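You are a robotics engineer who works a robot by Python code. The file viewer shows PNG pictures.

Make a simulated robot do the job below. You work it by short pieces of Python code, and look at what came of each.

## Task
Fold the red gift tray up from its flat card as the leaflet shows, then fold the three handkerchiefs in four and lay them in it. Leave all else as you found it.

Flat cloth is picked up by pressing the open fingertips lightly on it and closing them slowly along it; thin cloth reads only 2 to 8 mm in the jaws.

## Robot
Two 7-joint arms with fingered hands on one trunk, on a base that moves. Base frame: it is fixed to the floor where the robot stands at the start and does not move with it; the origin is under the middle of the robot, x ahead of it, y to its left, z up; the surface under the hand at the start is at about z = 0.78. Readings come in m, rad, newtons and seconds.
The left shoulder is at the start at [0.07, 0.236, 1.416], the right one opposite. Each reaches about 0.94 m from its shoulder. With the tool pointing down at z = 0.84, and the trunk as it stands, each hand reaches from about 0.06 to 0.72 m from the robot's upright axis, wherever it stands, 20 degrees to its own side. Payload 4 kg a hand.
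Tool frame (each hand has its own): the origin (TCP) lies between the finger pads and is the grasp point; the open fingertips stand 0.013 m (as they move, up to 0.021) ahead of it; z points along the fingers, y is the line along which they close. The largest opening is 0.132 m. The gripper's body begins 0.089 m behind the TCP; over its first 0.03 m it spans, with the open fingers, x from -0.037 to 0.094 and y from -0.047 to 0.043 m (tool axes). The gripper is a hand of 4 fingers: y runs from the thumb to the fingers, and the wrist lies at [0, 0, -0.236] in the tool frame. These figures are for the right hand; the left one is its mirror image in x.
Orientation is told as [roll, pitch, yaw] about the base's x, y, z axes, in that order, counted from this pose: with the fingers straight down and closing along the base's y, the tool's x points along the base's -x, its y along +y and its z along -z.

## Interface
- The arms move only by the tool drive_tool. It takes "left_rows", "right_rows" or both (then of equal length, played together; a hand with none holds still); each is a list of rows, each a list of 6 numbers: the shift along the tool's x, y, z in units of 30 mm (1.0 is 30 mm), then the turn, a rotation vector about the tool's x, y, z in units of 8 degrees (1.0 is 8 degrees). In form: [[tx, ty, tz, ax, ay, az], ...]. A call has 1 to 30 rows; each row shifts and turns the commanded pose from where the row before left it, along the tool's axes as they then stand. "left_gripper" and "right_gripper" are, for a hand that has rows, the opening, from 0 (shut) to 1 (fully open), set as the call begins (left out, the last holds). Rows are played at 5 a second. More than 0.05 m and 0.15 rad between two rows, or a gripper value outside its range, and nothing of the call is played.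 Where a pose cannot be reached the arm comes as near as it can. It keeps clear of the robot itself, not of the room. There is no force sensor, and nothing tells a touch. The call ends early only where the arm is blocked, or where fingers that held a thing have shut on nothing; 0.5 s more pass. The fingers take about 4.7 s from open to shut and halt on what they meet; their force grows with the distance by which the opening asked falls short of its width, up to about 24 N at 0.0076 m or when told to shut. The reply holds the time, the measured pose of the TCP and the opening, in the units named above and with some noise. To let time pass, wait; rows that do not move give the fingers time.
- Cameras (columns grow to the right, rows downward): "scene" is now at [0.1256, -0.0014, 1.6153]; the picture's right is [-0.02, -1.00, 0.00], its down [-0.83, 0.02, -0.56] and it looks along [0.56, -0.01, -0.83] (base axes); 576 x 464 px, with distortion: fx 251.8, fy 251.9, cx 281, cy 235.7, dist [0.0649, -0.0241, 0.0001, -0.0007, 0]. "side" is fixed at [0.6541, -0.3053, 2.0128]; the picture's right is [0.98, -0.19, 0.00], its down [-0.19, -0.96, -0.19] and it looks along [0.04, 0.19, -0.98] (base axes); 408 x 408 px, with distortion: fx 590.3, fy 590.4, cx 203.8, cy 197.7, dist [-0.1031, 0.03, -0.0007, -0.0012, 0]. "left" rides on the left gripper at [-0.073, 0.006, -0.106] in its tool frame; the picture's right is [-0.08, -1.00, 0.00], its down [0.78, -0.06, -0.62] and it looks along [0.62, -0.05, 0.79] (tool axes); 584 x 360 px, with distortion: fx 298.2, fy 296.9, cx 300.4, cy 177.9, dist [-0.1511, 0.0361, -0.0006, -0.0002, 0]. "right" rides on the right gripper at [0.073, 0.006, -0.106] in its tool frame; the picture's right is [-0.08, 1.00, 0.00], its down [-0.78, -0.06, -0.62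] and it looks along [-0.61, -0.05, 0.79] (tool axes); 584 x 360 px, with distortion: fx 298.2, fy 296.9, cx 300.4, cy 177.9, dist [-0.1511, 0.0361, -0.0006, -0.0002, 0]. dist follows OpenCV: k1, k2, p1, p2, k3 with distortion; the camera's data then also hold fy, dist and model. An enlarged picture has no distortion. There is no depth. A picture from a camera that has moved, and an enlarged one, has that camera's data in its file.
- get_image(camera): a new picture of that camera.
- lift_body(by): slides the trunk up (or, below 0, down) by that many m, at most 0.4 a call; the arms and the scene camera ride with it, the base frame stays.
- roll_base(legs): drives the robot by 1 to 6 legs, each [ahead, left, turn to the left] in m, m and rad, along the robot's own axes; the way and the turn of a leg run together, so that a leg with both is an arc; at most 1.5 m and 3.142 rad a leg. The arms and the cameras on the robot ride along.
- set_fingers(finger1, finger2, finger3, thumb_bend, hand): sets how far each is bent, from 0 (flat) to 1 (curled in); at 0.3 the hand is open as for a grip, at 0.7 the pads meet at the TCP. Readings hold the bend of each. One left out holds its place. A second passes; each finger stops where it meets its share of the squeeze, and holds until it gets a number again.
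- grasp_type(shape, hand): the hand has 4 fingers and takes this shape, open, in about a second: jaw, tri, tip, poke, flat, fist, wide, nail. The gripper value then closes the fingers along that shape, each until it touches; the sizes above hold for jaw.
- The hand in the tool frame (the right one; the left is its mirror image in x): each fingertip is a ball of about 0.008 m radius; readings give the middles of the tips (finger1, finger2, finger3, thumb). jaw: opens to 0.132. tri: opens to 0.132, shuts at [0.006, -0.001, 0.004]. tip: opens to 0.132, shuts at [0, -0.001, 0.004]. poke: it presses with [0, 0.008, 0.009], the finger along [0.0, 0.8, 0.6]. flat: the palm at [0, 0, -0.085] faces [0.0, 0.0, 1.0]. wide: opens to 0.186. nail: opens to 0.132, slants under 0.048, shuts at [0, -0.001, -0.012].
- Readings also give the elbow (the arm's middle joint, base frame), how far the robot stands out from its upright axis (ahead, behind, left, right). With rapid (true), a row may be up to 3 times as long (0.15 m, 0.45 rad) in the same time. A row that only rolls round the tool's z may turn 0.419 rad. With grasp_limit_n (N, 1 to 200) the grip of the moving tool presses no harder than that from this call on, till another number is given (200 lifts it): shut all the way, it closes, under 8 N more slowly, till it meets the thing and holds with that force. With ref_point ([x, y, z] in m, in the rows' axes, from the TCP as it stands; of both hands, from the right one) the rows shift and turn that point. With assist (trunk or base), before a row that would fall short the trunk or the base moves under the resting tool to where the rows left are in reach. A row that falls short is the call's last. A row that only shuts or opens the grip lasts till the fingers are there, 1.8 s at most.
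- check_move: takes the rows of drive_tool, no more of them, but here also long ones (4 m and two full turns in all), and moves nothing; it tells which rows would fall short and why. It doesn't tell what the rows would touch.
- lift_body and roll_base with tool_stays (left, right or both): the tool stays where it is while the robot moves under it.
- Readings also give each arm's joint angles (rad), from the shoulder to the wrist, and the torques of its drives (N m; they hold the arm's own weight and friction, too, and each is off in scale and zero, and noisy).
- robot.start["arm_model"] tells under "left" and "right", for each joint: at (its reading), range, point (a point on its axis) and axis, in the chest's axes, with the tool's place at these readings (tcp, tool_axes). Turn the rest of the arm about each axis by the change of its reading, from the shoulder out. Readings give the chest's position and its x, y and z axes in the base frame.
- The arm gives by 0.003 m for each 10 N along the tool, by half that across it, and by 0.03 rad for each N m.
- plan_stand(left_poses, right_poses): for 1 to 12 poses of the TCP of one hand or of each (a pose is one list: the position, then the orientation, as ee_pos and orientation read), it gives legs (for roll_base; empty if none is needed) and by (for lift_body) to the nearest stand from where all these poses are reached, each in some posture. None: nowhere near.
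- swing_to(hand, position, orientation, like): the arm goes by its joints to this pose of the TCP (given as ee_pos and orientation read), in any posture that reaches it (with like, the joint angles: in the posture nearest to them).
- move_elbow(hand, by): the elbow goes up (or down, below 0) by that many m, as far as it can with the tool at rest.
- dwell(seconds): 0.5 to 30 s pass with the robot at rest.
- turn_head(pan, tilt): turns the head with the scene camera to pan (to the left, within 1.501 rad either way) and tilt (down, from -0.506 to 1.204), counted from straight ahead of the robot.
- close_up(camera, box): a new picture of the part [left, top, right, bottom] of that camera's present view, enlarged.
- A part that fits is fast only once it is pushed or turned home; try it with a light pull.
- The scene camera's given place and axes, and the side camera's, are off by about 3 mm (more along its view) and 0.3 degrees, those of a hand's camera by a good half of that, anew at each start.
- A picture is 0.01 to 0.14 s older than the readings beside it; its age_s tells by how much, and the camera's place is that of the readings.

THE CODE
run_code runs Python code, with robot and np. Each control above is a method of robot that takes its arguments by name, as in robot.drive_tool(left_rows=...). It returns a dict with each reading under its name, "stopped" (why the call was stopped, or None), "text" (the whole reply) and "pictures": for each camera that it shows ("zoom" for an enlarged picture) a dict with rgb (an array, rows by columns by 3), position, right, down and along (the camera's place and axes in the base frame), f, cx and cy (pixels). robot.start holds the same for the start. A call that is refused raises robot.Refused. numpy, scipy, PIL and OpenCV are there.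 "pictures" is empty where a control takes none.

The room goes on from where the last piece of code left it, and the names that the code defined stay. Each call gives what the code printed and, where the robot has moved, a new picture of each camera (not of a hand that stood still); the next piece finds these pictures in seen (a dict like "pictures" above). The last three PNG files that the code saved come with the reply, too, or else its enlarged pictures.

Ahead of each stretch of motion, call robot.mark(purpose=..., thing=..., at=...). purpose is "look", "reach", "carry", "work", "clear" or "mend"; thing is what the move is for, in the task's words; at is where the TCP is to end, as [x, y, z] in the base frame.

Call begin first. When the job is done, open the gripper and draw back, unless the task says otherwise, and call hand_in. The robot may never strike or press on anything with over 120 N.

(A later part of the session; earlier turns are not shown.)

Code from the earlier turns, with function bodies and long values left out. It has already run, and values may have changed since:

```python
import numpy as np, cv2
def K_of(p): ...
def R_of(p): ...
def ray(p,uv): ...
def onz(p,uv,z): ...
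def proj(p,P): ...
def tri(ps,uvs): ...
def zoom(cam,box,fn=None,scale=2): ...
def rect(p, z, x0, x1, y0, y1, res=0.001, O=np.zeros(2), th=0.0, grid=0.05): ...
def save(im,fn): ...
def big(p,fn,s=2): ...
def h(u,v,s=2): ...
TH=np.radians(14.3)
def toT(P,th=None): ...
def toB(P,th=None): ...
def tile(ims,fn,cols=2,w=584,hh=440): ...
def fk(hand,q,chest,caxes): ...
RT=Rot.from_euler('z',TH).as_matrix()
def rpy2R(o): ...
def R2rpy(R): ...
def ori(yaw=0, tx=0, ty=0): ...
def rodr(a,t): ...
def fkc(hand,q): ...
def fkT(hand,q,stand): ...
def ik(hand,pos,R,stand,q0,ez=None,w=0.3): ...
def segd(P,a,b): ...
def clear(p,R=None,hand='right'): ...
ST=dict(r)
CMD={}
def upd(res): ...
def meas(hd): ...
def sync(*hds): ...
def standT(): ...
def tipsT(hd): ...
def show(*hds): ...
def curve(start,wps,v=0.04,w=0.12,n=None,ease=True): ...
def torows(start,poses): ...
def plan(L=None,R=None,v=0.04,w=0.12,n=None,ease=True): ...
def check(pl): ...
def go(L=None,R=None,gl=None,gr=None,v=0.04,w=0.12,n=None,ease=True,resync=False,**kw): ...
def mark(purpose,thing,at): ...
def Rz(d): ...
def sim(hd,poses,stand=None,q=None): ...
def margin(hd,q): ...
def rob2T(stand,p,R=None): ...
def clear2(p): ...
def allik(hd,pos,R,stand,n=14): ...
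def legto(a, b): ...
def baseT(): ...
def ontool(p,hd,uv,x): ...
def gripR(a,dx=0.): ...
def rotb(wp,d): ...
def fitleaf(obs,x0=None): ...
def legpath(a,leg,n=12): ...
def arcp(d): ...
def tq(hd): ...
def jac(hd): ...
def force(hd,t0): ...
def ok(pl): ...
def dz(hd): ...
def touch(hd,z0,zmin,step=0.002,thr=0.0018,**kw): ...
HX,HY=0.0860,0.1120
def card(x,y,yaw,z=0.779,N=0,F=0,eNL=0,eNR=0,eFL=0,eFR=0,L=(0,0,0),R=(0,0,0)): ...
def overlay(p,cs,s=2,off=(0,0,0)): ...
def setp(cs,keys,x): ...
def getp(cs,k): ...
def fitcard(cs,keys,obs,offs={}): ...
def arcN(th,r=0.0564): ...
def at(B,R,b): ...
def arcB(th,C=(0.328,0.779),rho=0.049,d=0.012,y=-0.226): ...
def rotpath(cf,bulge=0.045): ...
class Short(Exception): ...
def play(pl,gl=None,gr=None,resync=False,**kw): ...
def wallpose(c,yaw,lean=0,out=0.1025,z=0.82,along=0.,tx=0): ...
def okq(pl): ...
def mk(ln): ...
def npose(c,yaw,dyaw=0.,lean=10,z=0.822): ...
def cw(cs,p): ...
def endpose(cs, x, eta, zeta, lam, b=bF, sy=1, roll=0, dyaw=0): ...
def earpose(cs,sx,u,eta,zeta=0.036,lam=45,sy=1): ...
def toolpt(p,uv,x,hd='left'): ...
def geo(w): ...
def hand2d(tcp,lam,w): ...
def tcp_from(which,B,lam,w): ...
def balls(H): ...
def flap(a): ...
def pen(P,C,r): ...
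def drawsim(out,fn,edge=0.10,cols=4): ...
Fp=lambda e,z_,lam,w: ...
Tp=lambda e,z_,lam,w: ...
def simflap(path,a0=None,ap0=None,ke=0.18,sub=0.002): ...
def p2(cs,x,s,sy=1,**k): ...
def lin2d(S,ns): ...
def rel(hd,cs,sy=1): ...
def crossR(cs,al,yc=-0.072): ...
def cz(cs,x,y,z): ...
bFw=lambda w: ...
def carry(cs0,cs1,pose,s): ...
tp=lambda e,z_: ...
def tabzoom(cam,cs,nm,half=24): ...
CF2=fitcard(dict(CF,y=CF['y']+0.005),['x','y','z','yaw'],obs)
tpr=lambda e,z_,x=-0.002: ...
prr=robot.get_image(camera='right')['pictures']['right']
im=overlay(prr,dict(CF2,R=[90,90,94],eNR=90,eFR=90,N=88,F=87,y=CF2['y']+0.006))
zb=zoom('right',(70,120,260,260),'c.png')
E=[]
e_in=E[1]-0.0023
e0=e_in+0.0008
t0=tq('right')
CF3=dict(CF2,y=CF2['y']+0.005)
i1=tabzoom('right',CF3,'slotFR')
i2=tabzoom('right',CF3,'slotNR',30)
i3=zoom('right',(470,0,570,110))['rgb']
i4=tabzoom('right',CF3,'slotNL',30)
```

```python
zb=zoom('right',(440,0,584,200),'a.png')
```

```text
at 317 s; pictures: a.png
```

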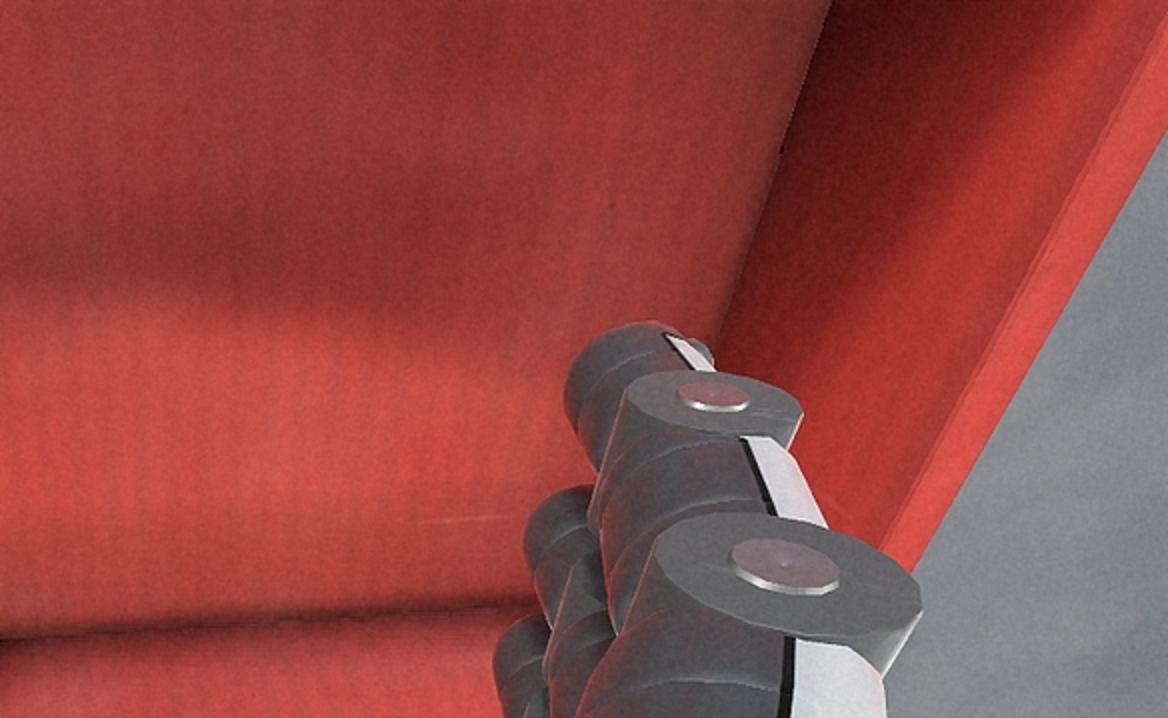

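```python
Pin=[RT.T@onz(zb,h(*uv),CF2['z']+0.0652)[0] for uv in [(1160,25),(1020,300),(886,550)]]
Pout=[RT.T@onz(zb,h(*uv),CF2['z']+0.0652)[0] for uv in [(1168,130),(1040,350),(912,570)]]
Ps=RT.T@onz(zb,h(780,153),CF2['z'])[0]
print(np.round(Pin,4),np.round(Pout,4),np.round(Ps,4))
k=np.polyfit([p[0] for p in Pin],[p[1] for p in Pin],1); print(k,np.degrees(np.arctan(k[0])))
yw=np.degrees(np.arctan(k[0])); RR3=Rz(yw)@ori(0,0,0); bFo=np.array([0,0.074,0.005])
xq=0.605; yq=np.polyval(k,xq)+0.0023+0.001
fp=lambda dy,z_: at(np.array([xq,yq+dy,CF2['z']+z_]),RR3,bFo)
pl=plan(R=[fp(-0.02,0.092),fp(0,0.084)],n=6); print(okq(pl))
mark('work','red gift tray inner wall',fp(0,0.073)[0])
play(pl)
print(np.round(tipsT('right'),4),yq)
zb=zoom('right',(400,20,584,240),'a.png')
```

```text
[[ 0.5934 -0.3003  0.8411]
 [ 0.6282 -0.3003  0.8411]
 [ 0.6731 -0.3014  0.8411]] [[ 0.6063 -0.292   0.8411]
 [ 0.6368 -0.2932  0.8411]
 [ 0.6782 -0.2948  0.8411]] [ 0.6193 -0.3005  0.7759]
[-0.0141 -0.2918] -0.8074991313888377
(True, '')
[[ 0.5837 -0.2978  0.8606]
 [ 0.6072 -0.2982  0.8606]
 [ 0.6302 -0.2981  0.8595]
 [ 0.6034 -0.448   0.8619]] -0.2970032628328501
at 319 s; pictures: scene, right, side, a.png
```

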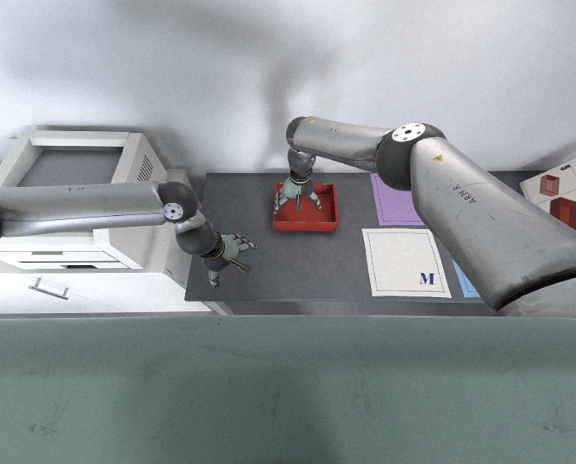

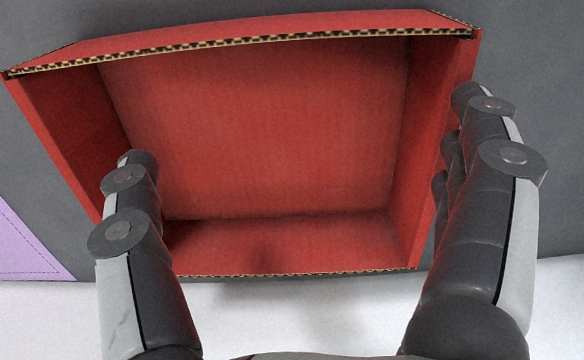

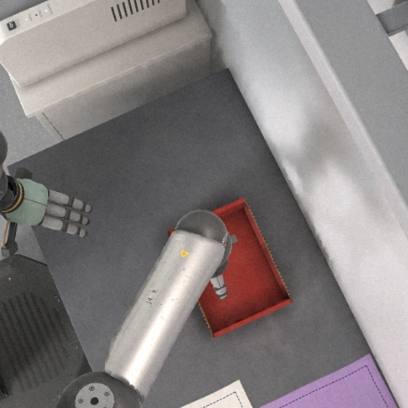

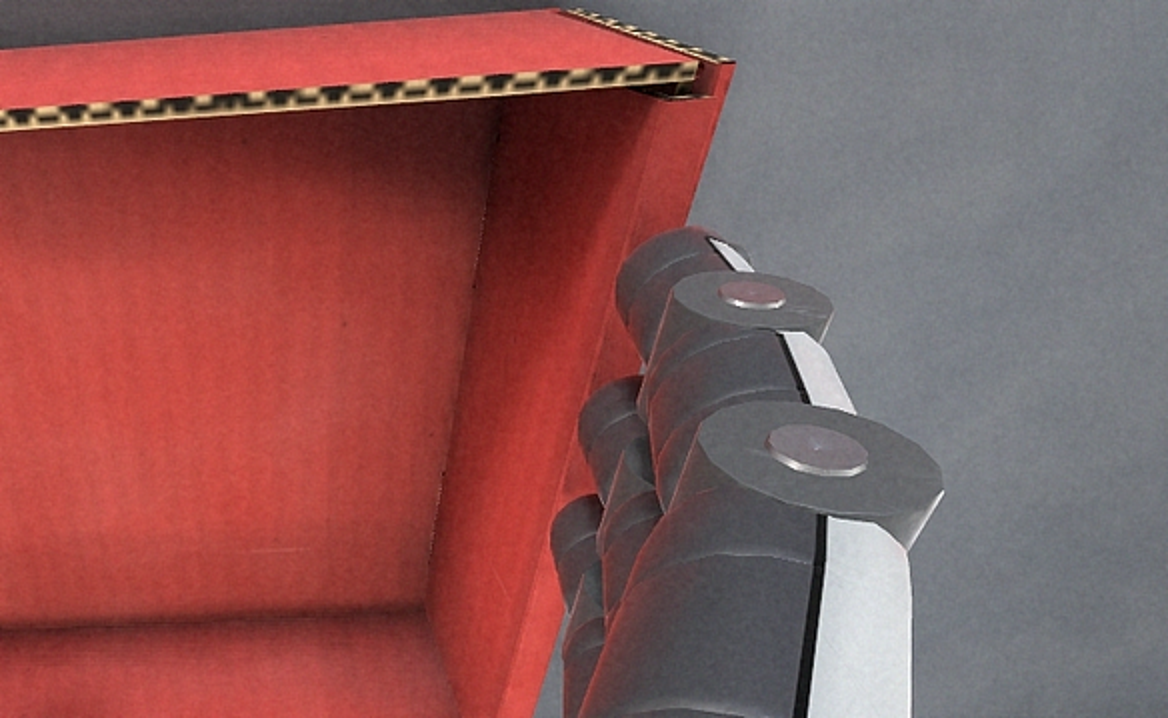

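```python
t0=tq('right')
go(R=[fp(0.001,0.074),fp(-0.003,0.057)],n=7)
print(np.round(tipsT('right'),4),force('right',t0))
za=zoom('right',(380,40,470,220))['rgb']
mark('clear','red gift tray',fp(0,0.1)[0])
go(R=[fp(0.001,0.074),fp(0.0,0.098)],n=6)
zb=zoom('right',(370,40,460,220))['rgb']
save(cv2.resize(za,None,fx=2,fy=2),'a.png'); save(cv2.resize(zb,None,fx=2,fy=2),'b.png')
```

```text
[[ 0.588  -0.293   0.8467]
 [ 0.6097 -0.2938  0.8474]
 [ 0.6335 -0.2935  0.8477]
 [ 0.6078 -0.4471  0.839 ]] [-2.075   2.0537 18.9214]
at 323 s; pictures: scene, right, side, a.png, b.png
```

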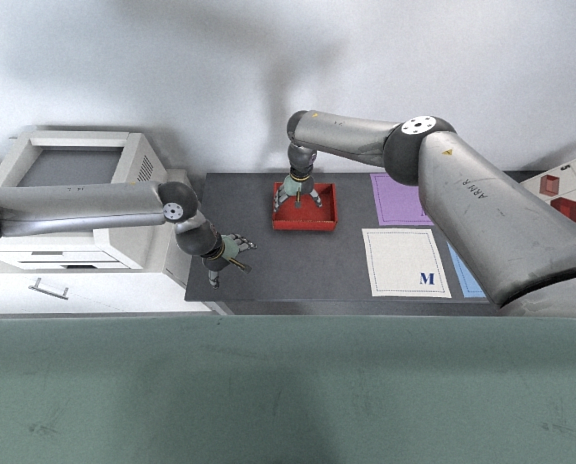

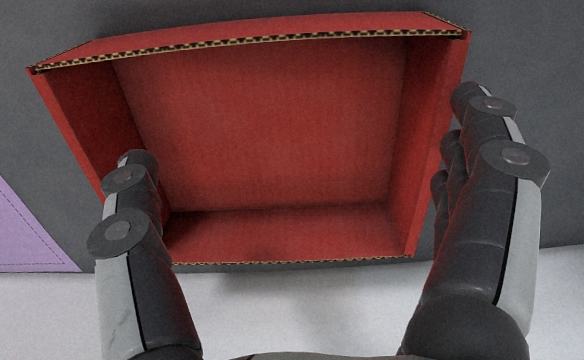

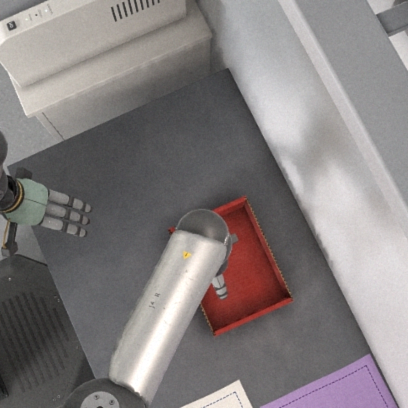

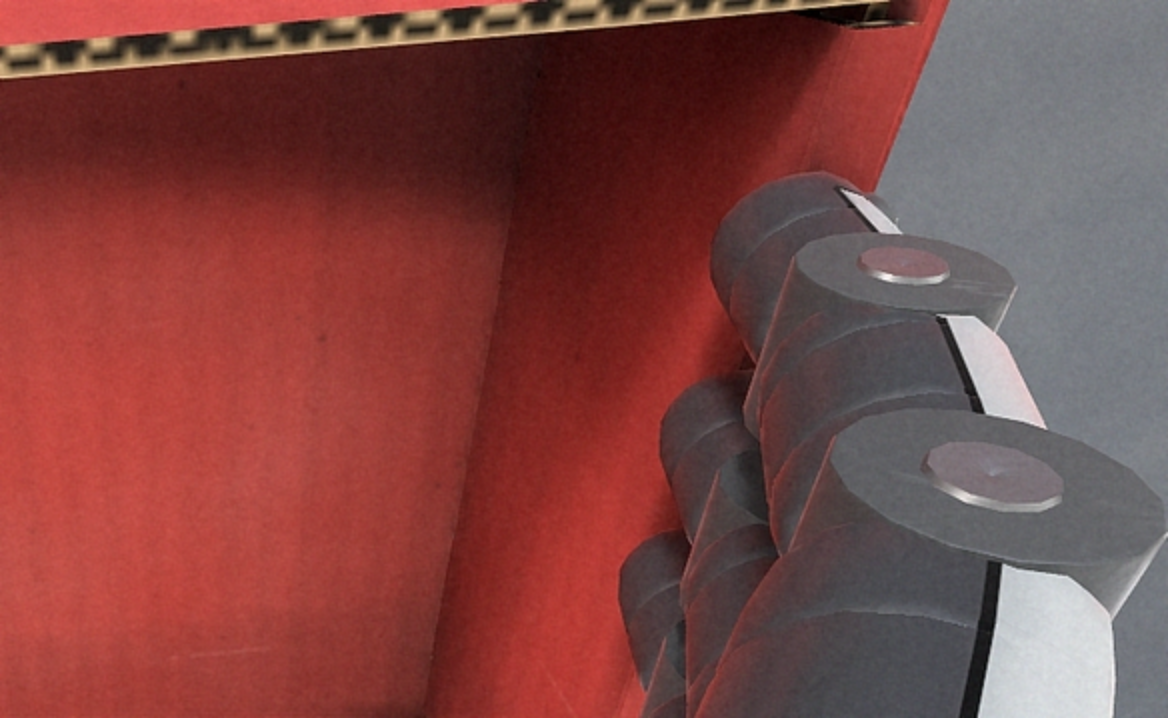

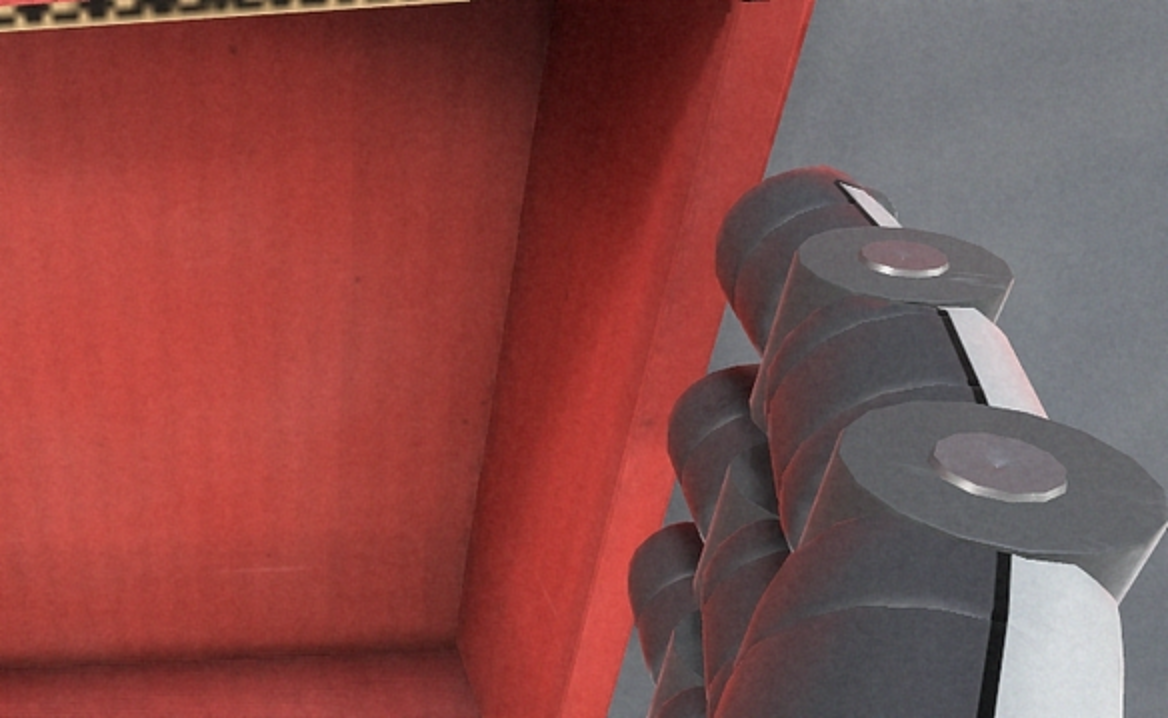

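```python
zs=zoom('scene',(350,215,470,310),'a.png')
pq=robot.get_image(camera='scene')['pictures']['scene']
im=rect(pq,0.774,0.28,0.86,-1.2,-0.25,res=0.0008,th=TH); save(im,'b.png')
```

```text
at 323 s; pictures: a.png, b.png
```

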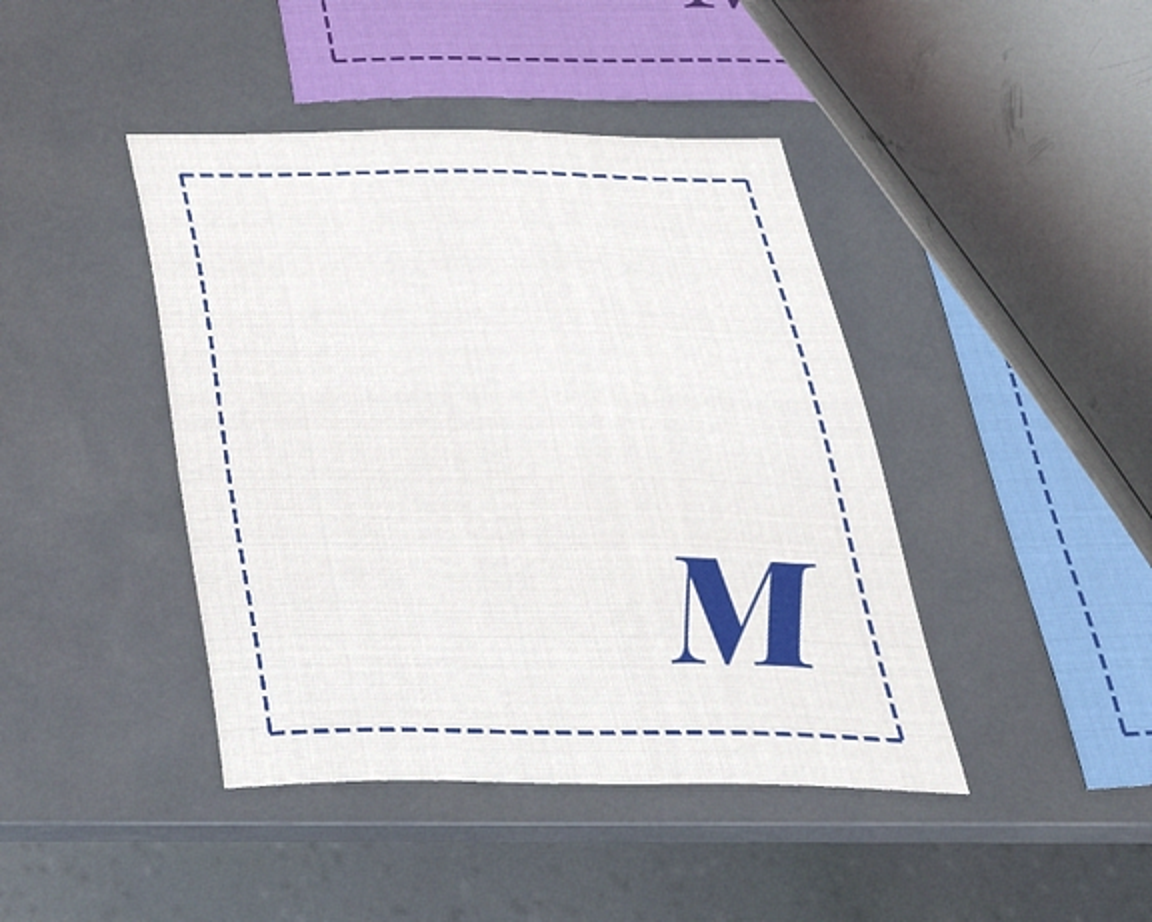

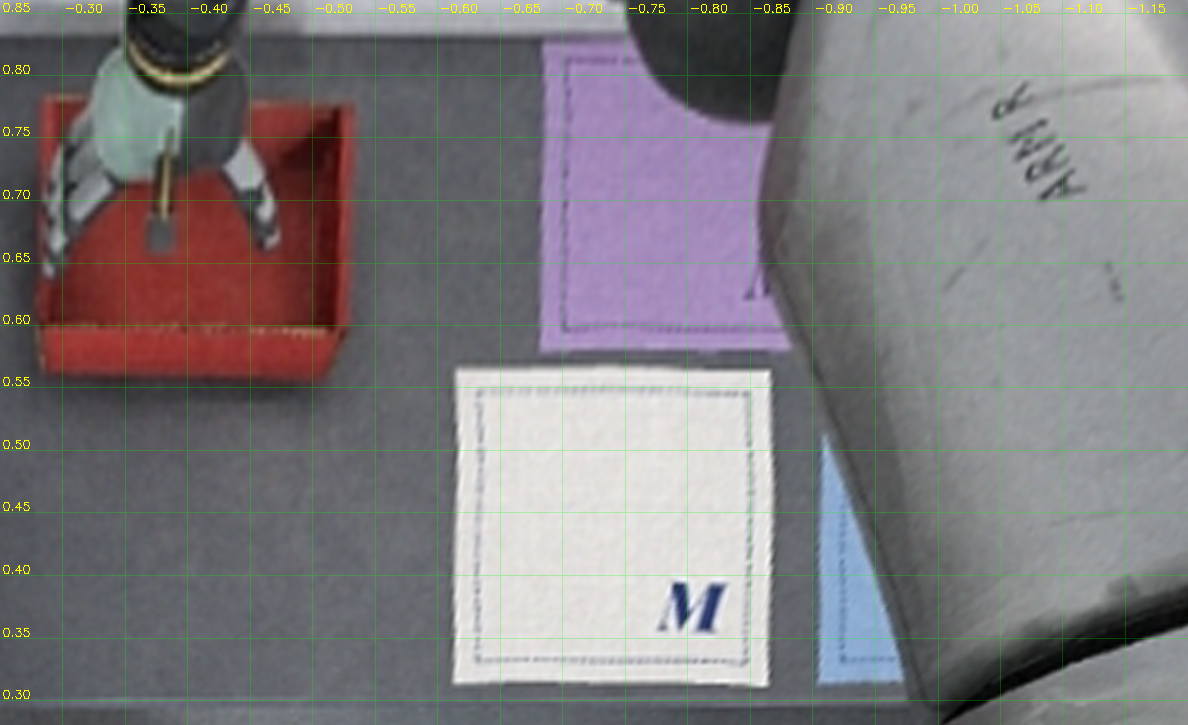

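```python
SW=(0.03,-0.74); st=standT(); off=np.array([st[0]-SW[0],st[1]-SW[1],0])
yL,yR_=-0.641,-0.838
def foldarc(y,yaw,x0=0.34,x1=0.555,z0=0.793,H=0.095,n=7,lean=15):
    out=[]
    for t in np.linspace(0,np.pi,n)[1:]:
        out.append((np.array([(x0+x1)/2-(x1-x0)/2*np.cos(t),y,z0+0.008*t/np.pi+H*np.sin(t)]),ori(yaw,0,0)))
    return out
sh=lambda W:[(p+off,R) for p,R in W]
for yl,yr in [(-110,-70),(-100,-80)]:
    WL=[(np.array([0.34,yL,0.87]),ori(yl)),(np.array([0.34,yL,0.793]),ori(yl))]+foldarc(yL,yl)
    WR=[(np.array([0.50,-0.83,0.885]),ori(yr/2)),(np.array([0.34,yR_,0.87]),ori(yr)),(np.array([0.34,yR_,0.793]),ori(yr))]+foldarc(yR_,yr)
    pa=plan(L=sh(WL[:1]),R=sh(WR[:2]),n=14); 
    pb={'left':curve(pa['left'][-1],sh(WL[1:]),0.04,0.12,16,True),'right':curve(pa['right'][-1],sh(WR[2:]),0.04,0.12,16,True)}
    pl={k:pa[k]+pb[k] for k in pa}
    print(yl,okq(pl))
    for hd in pl:
        print(hd,[np.round(q,2).tolist() for q,_,_,_ in sim(hd,pl[hd])[13::8]])
```

```text
-110 (True, '')
left [[0.99, 0.51, -1.73, 1.97, -1.35, -0.64, 2.65], [1.07, 0.5, -1.68, 1.84, -1.33, -0.51, 2.53], [1.07, 0.25, -1.73, 1.05, -1.08, -0.28, 1.99]]
right [[1.05, 0.49, -1.81, 1.98, -1.29, -0.61, 2.68], [1.13, 0.48, -1.76, 1.84, -1.28, -0.48, 2.55], [1.11, 0.24, -1.81, 1.06, -1.05, -0.23, 2.04]]
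-100 (True, '')
left [[0.98, 0.51, -1.72, 1.97, -1.36, -0.64, 2.83], [1.06, 0.5, -1.67, 1.83, -1.34, -0.52, 2.7], [1.06, 0.25, -1.71, 1.05, -1.09, -0.29, 2.16]]
right [[1.03, 0.5, -1.78, 1.98, -1.31, -0.62, 2.84], [1.11, 0.49, -1.74, 1.84, -1.3, -0.49, 2.72], [1.09, 0.24, -1.78, 1.06, -1.06, -0.24, 2.2]]
at 323 s; pictures: scene, side
```

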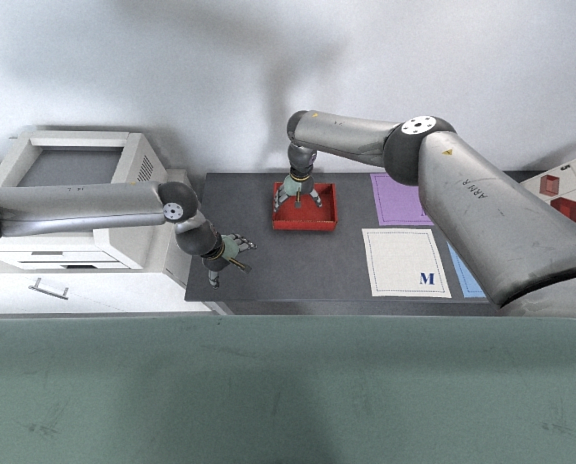

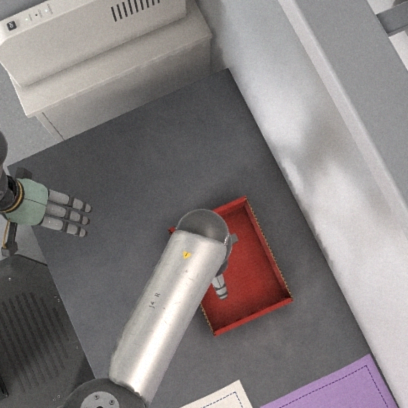

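```python
yl,yr=-108,-72
WL=[(np.array([0.345,yL,0.87]),ori(yl))]
WR=[(np.array([0.50,-0.82,0.885]),ori(yr/2)),(np.array([0.345,yR_,0.87]),ori(yr))]
mark('reach','white handkerchief',[0.34,yL,0.793])
go(L=sh(WL),R=sh(WR),n=15,gl=0.05/0.132,gr=0.05/0.132)
st=standT()
upd(robot.roll_base(legs=[legto((st[0],st[1],st[3]),(SW[0],SW[1],0))])); sync()
show()
```

```text
t 330.0 stopped None stand [ 0.032 -0.742  1.416  0.009]
left T [ 0.3487 -0.641   0.8704] d [0. 0. 0.] dR [0. 0. 0.] z [ 0.  0. -1.] y [ 0.95 -0.31 -0.  ] w 0.0493 jaw
   q [ 1.1   0.48 -1.85  1.98 -1.26 -0.59  2.71] tq [10.67  0.16  8.72  5.44 -0.11  0.12 -0.06] elb [ 0.38 -0.37  1.26]
right T [ 0.3494 -0.8377  0.8709] d [0. 0. 0.] dR [0. 0. 0.] z [-0.  0. -1.] y [ 0.95  0.31 -0.  ] w 0.0502 jaw
   q [ 1.1   0.48 -1.86  1.98 -1.26 -0.58  2.73] tq [14.33  0.22  6.32  4.14  0.16 -0.06  0.04] elb [ 0.38 -1.11  1.26]
at 330 s; pictures: scene, right, left, side
```

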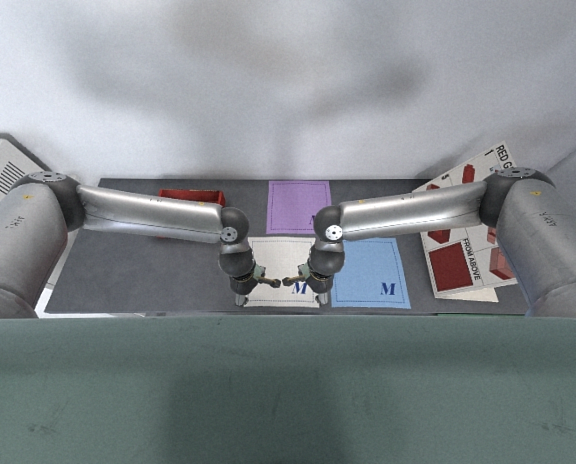

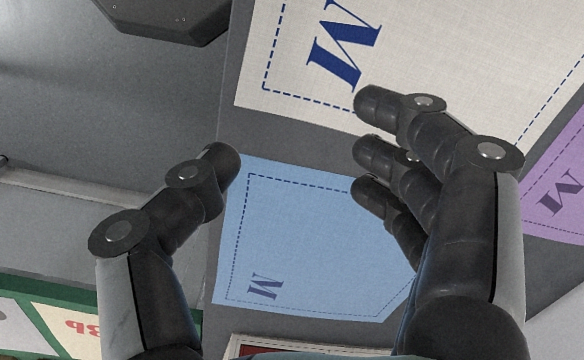

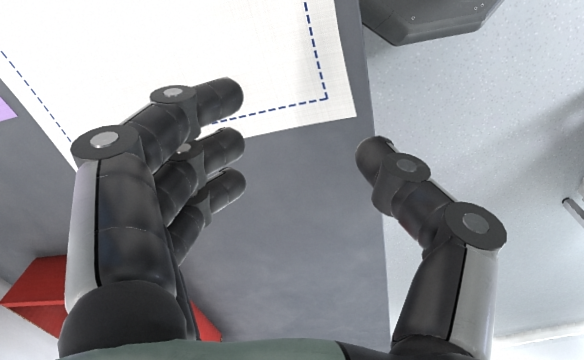

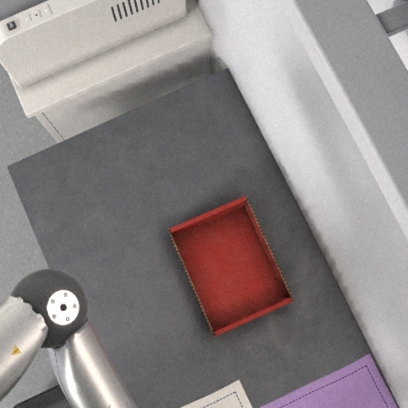

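```python
def loc(p,uv,z,s=1): return RT.T@onz(p,h(*uv,s=s),z)[0]
pL_,pR_=seen['left'],seen['right']
print('L corner',loc(pL_,(356,116),0.779),loc(pL_,(334,0),0.779),'edge',loc(pL_,(372,120),0.777))
print('R corner',loc(pR_,(233,104),0.776),loc(pR_,(252,0),0.776),'edge',loc(pR_,(218,104),0.774))
print('blue',loc(pR_,(226,152),0.776),loc(pR_,(212,304),0.776))
im=rect(seen['scene'],0.774,0.28,0.86,-1.25,-0.25,res=0.0008,th=TH); save(im,'b.png')
```

```text
L corner [ 0.3152 -0.6077  0.779 ] [ 0.3172 -0.688   0.779 ] edge [ 0.3036 -0.6007  0.777 ]
R corner [ 0.3047 -0.8652  0.776 ] [ 0.3075 -0.7935  0.776 ] edge [ 0.2935 -0.8686  0.774 ]
blue [ 0.3037 -0.9084  0.776 ] [ 0.3029 -1.162   0.776 ]
at 330 s; pictures: b.png
```

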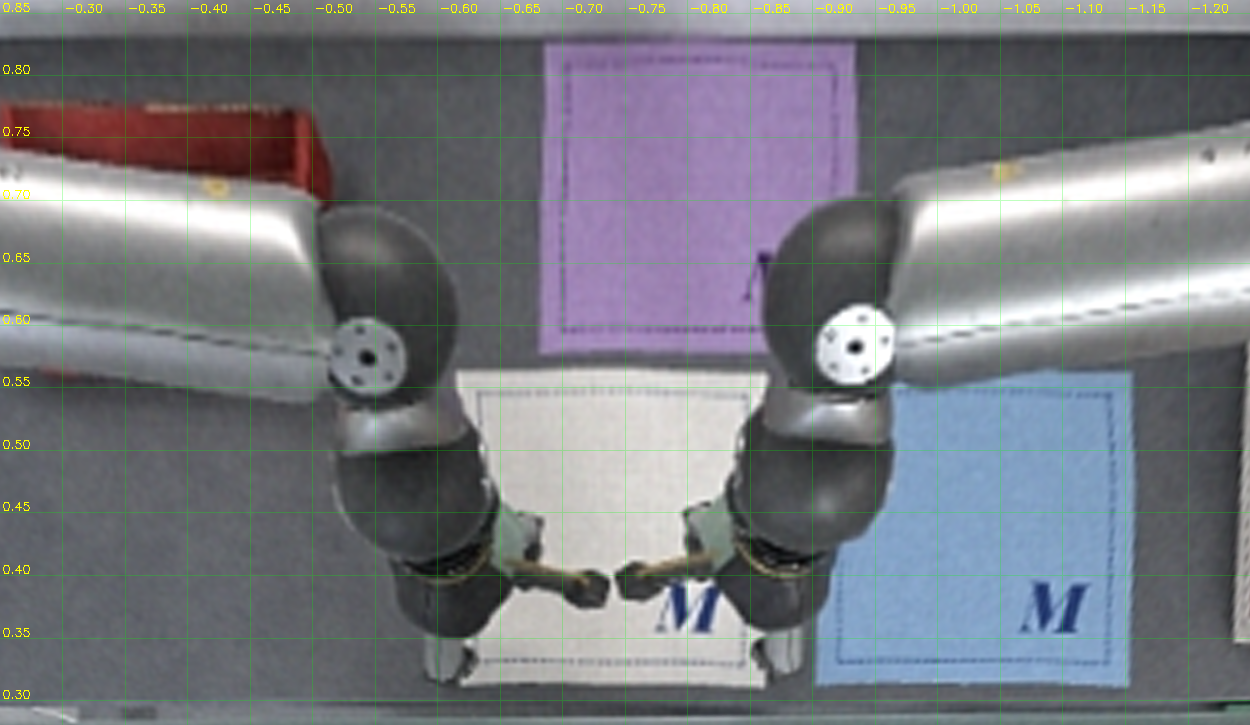

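```python
gL=np.array([0.339,-0.636,0.7915]); gR=np.array([0.331,-0.837,0.7885])
go(L=[(gL+[0,0,0.03],ori(yl)),(gL,ori(yl))],R=[(gR+[0,0,0.03],ori(yr)),(gR,ori(yr))],v=0.016)
show()
za=zoom('left',(180,40,440,260),'a.png'); zb=zoom('right',(160,40,420,260),'b.png')
```

```text
t 331.9 stopped None stand [ 0.031 -0.741  1.418  0.009]
left T [ 0.3389 -0.6354  0.7933] d [-0.1  0.6  1.8] dR [ 0.1 -0.3 -0. ] z [ 0.01  0.   -1.  ] y [ 0.95 -0.31  0.  ] w 0.0496 jaw
   q [ 0.96  0.48 -1.91  1.78 -1.04 -0.66  2.47] tq [ 8.3   0.72  6.25  5.53 -0.01  0.42 -0.12] elb [ 0.35 -0.37  1.22]
right T [ 0.3313 -0.8362  0.7906] d [0.3 0.8 2.1] dR [ 0.  -0.4  0.1] z [ 0.01  0.   -1.  ] y [0.95 0.31 0.01] w 0.0502 jaw
   q [ 0.96  0.45 -1.94  1.78 -1.03 -0.67  2.51] tq [11.48  0.4   4.38  3.58  0.27  0.15 -0.04] elb [ 0.36 -1.1   1.22]
at 332 s; pictures: scene, right, left, side, a.png, b.png
```

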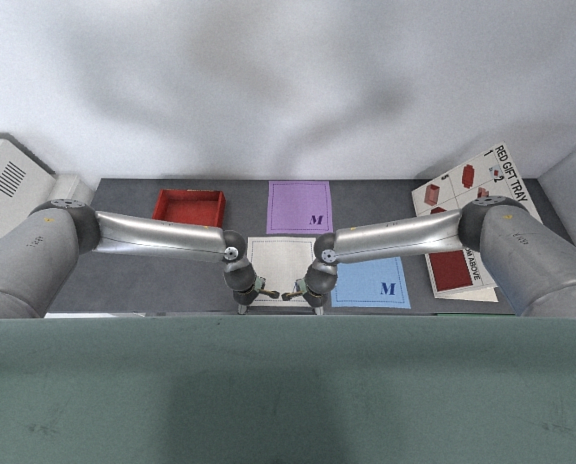

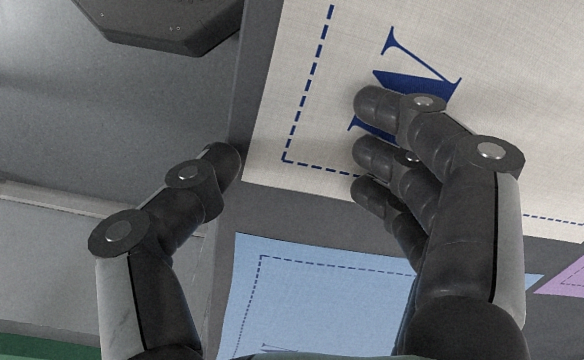

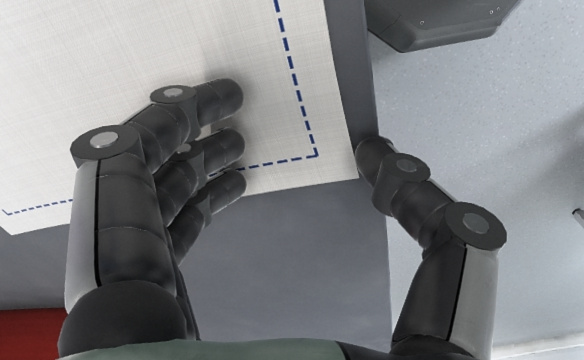

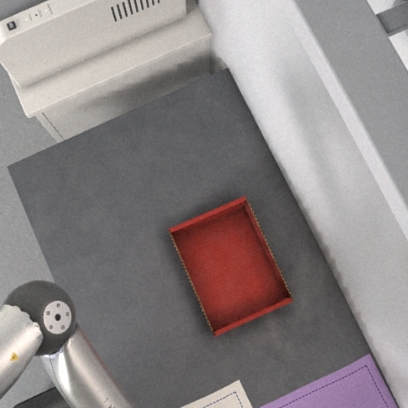

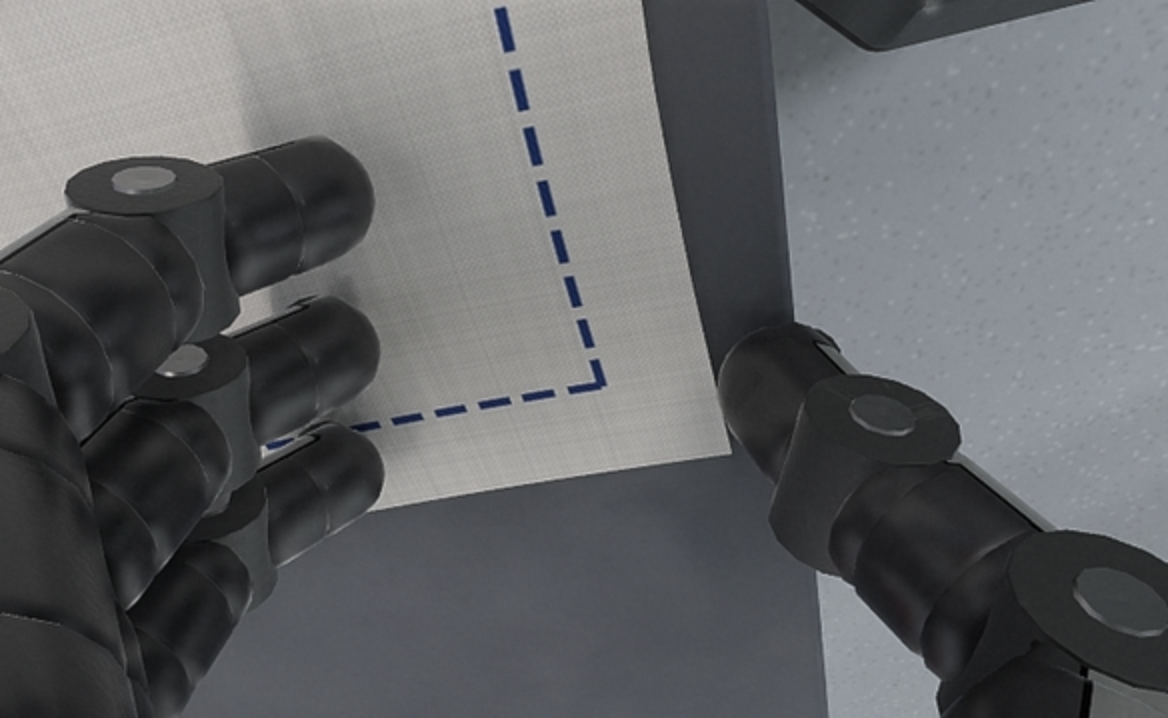

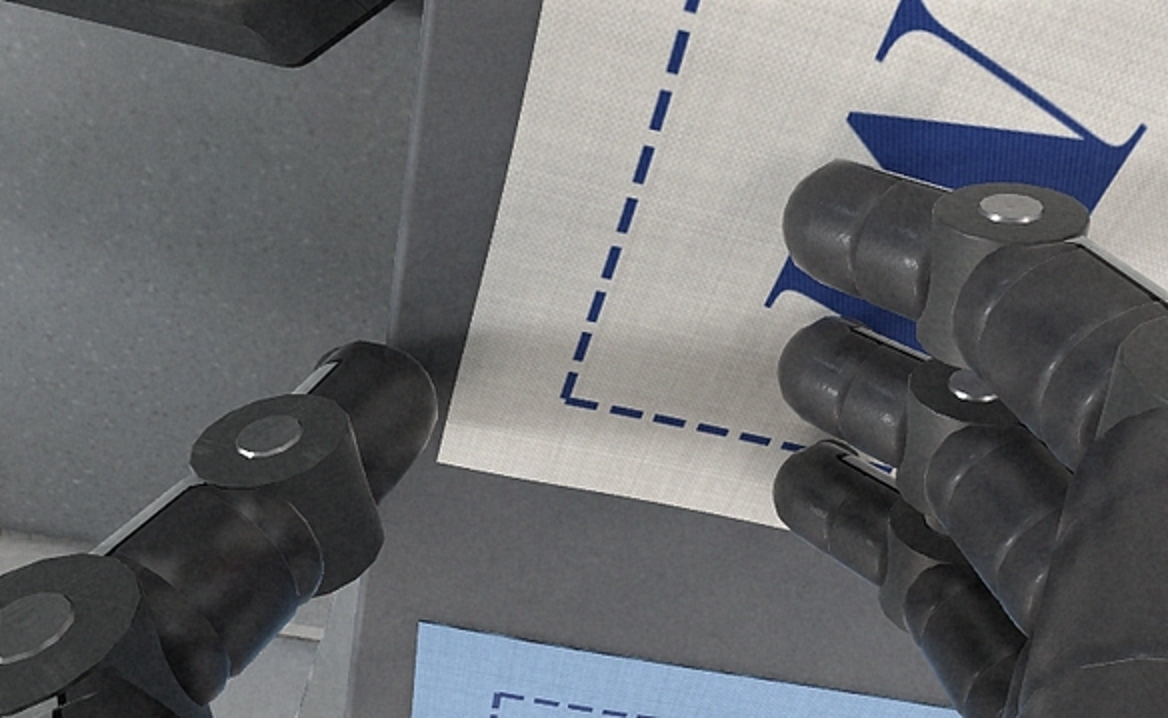

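```python
def hold(n,gl=None,gr=None,hands=('left','right'),**kw): return play({k:[CMD[k]]*n for k in hands},gl=gl,gr=gr,**kw)
mark('work','white handkerchief',gL)
hold(3,0,0)
show(); print(ST['left_fingertips'],ST['right_fingertips'])
za=zoom('left',(180,40,440,260),'a.png'); zb=zoom('right',(160,40,420,260),'b.png')
```

```text
t 335.6 stopped None stand [ 0.028 -0.741  1.417  0.009]
left T [ 0.3373 -0.6364  0.7955] d [-1.7 -0.4  4. ] dR [-0.1 -0.2 -0.1] z [ 0. -0. -1.] y [ 0.95 -0.31  0.  ] w 0.0 jaw
   q [ 0.96  0.48 -1.91  1.78 -1.04 -0.66  2.48] tq [ 8.39  1.03  6.09  2.61  0.23 -0.21 -0.12] elb [ 0.35 -0.37  1.23]
right T [ 0.3221 -0.8371  0.789 ] d [-8.9 -0.1  0.5] dR [-0.1  0.8  0.1] z [-0.01 -0.   -1.  ] y [ 0.95  0.31 -0.01] w 0.0101 jaw
   q [ 0.96  0.45 -1.94  1.78 -1.03 -0.65  2.51] tq [21.35  0.67  9.76 -0.35  1.09 -2.73 -0.13] elb [ 0.36 -1.1   1.22]
[[-0.0226, -0.0117, -0.0009], [0.0, 0.0097, 0.0062], [0.0232, -0.0067, -0.001], [-0.0006, 0.0009, -0.001]] [[0.0228, -0.0118, -0.0006], [-0.0002, -0.0077, 0.0002], [-0.0236, -0.0108, -0.001], [0.0002, -0.0258, 0.002]]
at 336 s; pictures: scene, right, left, side, a.png, b.png
```

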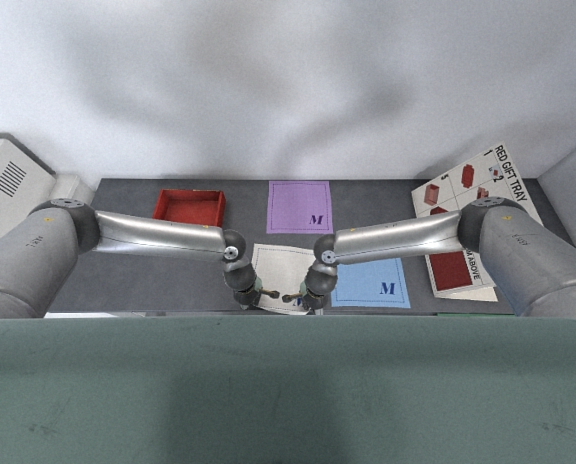

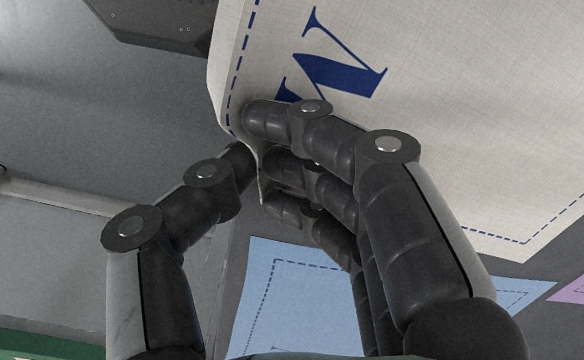

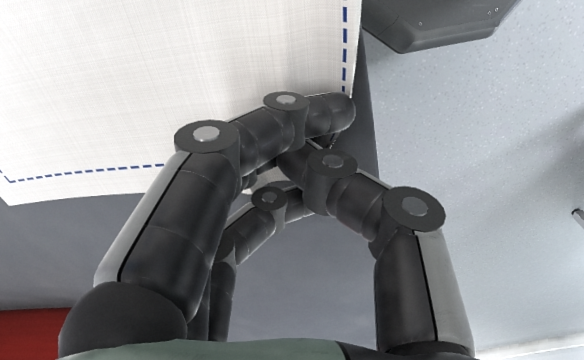

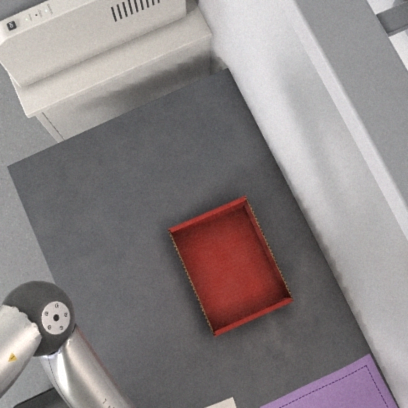

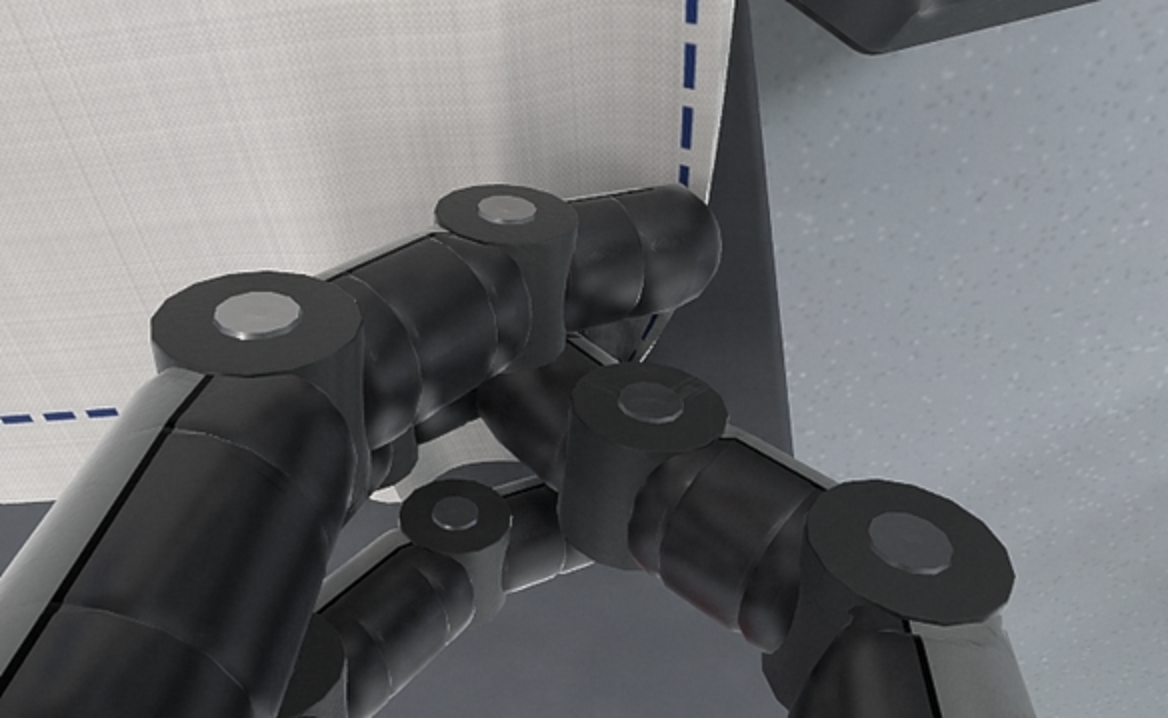

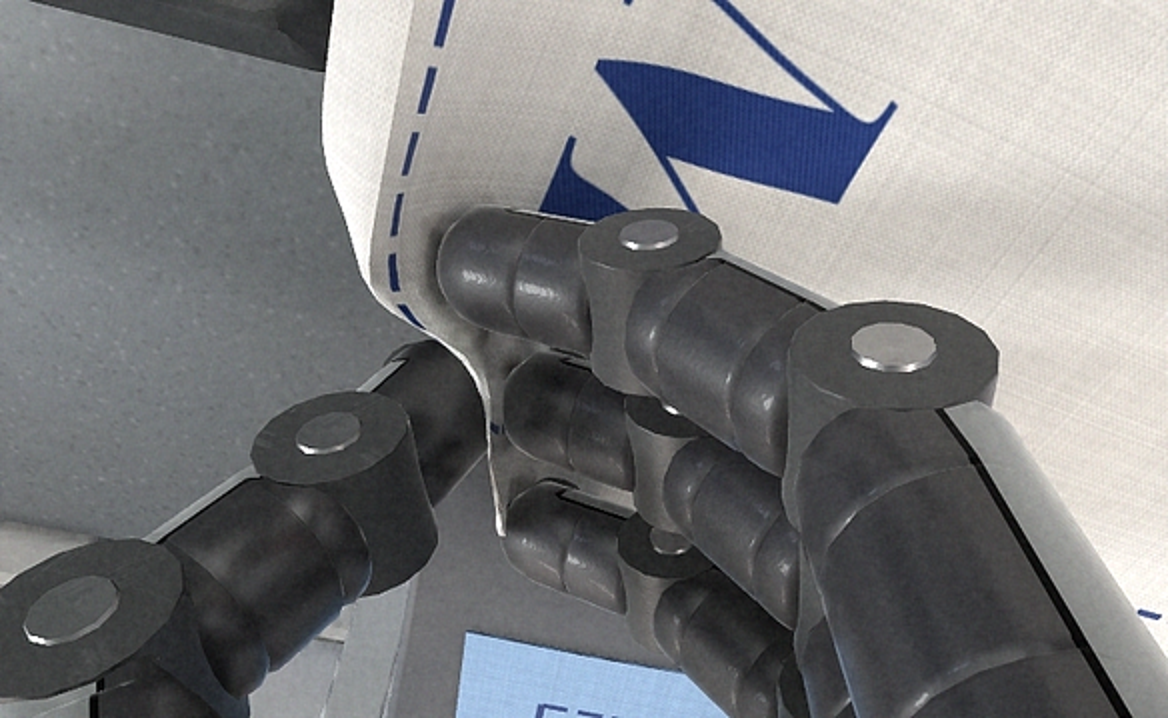

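```python
go(L=[(gL+[0.002,0,0.03],ori(yl))],R=[(gR+[-0.002,0,0.032],ori(yr))],n=5)
show(); print(ST['left_fingertips'],ST['right_fingertips'])
za=zoom('left',(180,40,440,260),'a.png'); zb=zoom('right',(160,40,420,260),'b.png')
```

```text
t 340.5 stopped None stand [ 0.032 -0.741  1.416  0.009]
left T [ 0.3421 -0.6357  0.821 ] d [ 1.1  0.3 -0.5] dR [ 0.2 -0.1  0. ] z [ 0.  0. -1.] y [ 0.95 -0.31  0.  ] w 0.0 jaw
   q [ 1.01  0.48 -1.89  1.86 -1.13 -0.64  2.57] tq [ 9.4  -0.19  8.15  5.34 -0.05  0.18 -0.07] elb [ 0.36 -0.37  1.24]
right T [ 0.3294 -0.8363  0.8205] d [0.4 0.7 0. ] dR [ 0.  -0.1  0.1] z [ 0.  0. -1.] y [0.95 0.31 0.  ] w 0.0055 jaw
   q [ 1.    0.47 -1.9   1.88 -1.13 -0.66  2.61] tq [13.66 -0.43  5.94  4.19  0.09  0.    0.04] elb [ 0.37 -1.11  1.23]
[[-0.0236, 0.0026, 0.0048], [-0.0003, 0.0095, 0.0073], [0.0235, 0.0031, 0.005], [0.0, -0.0046, 0.0006]] [[0.0226, -0.0061, 0.0033], [0.0, -0.0017, 0.0045], [-0.0224, -0.0065, 0.002], [0.0, -0.0189, 0.0018]]
at 341 s; pictures: scene, right, left, side, a.png, b.png
```

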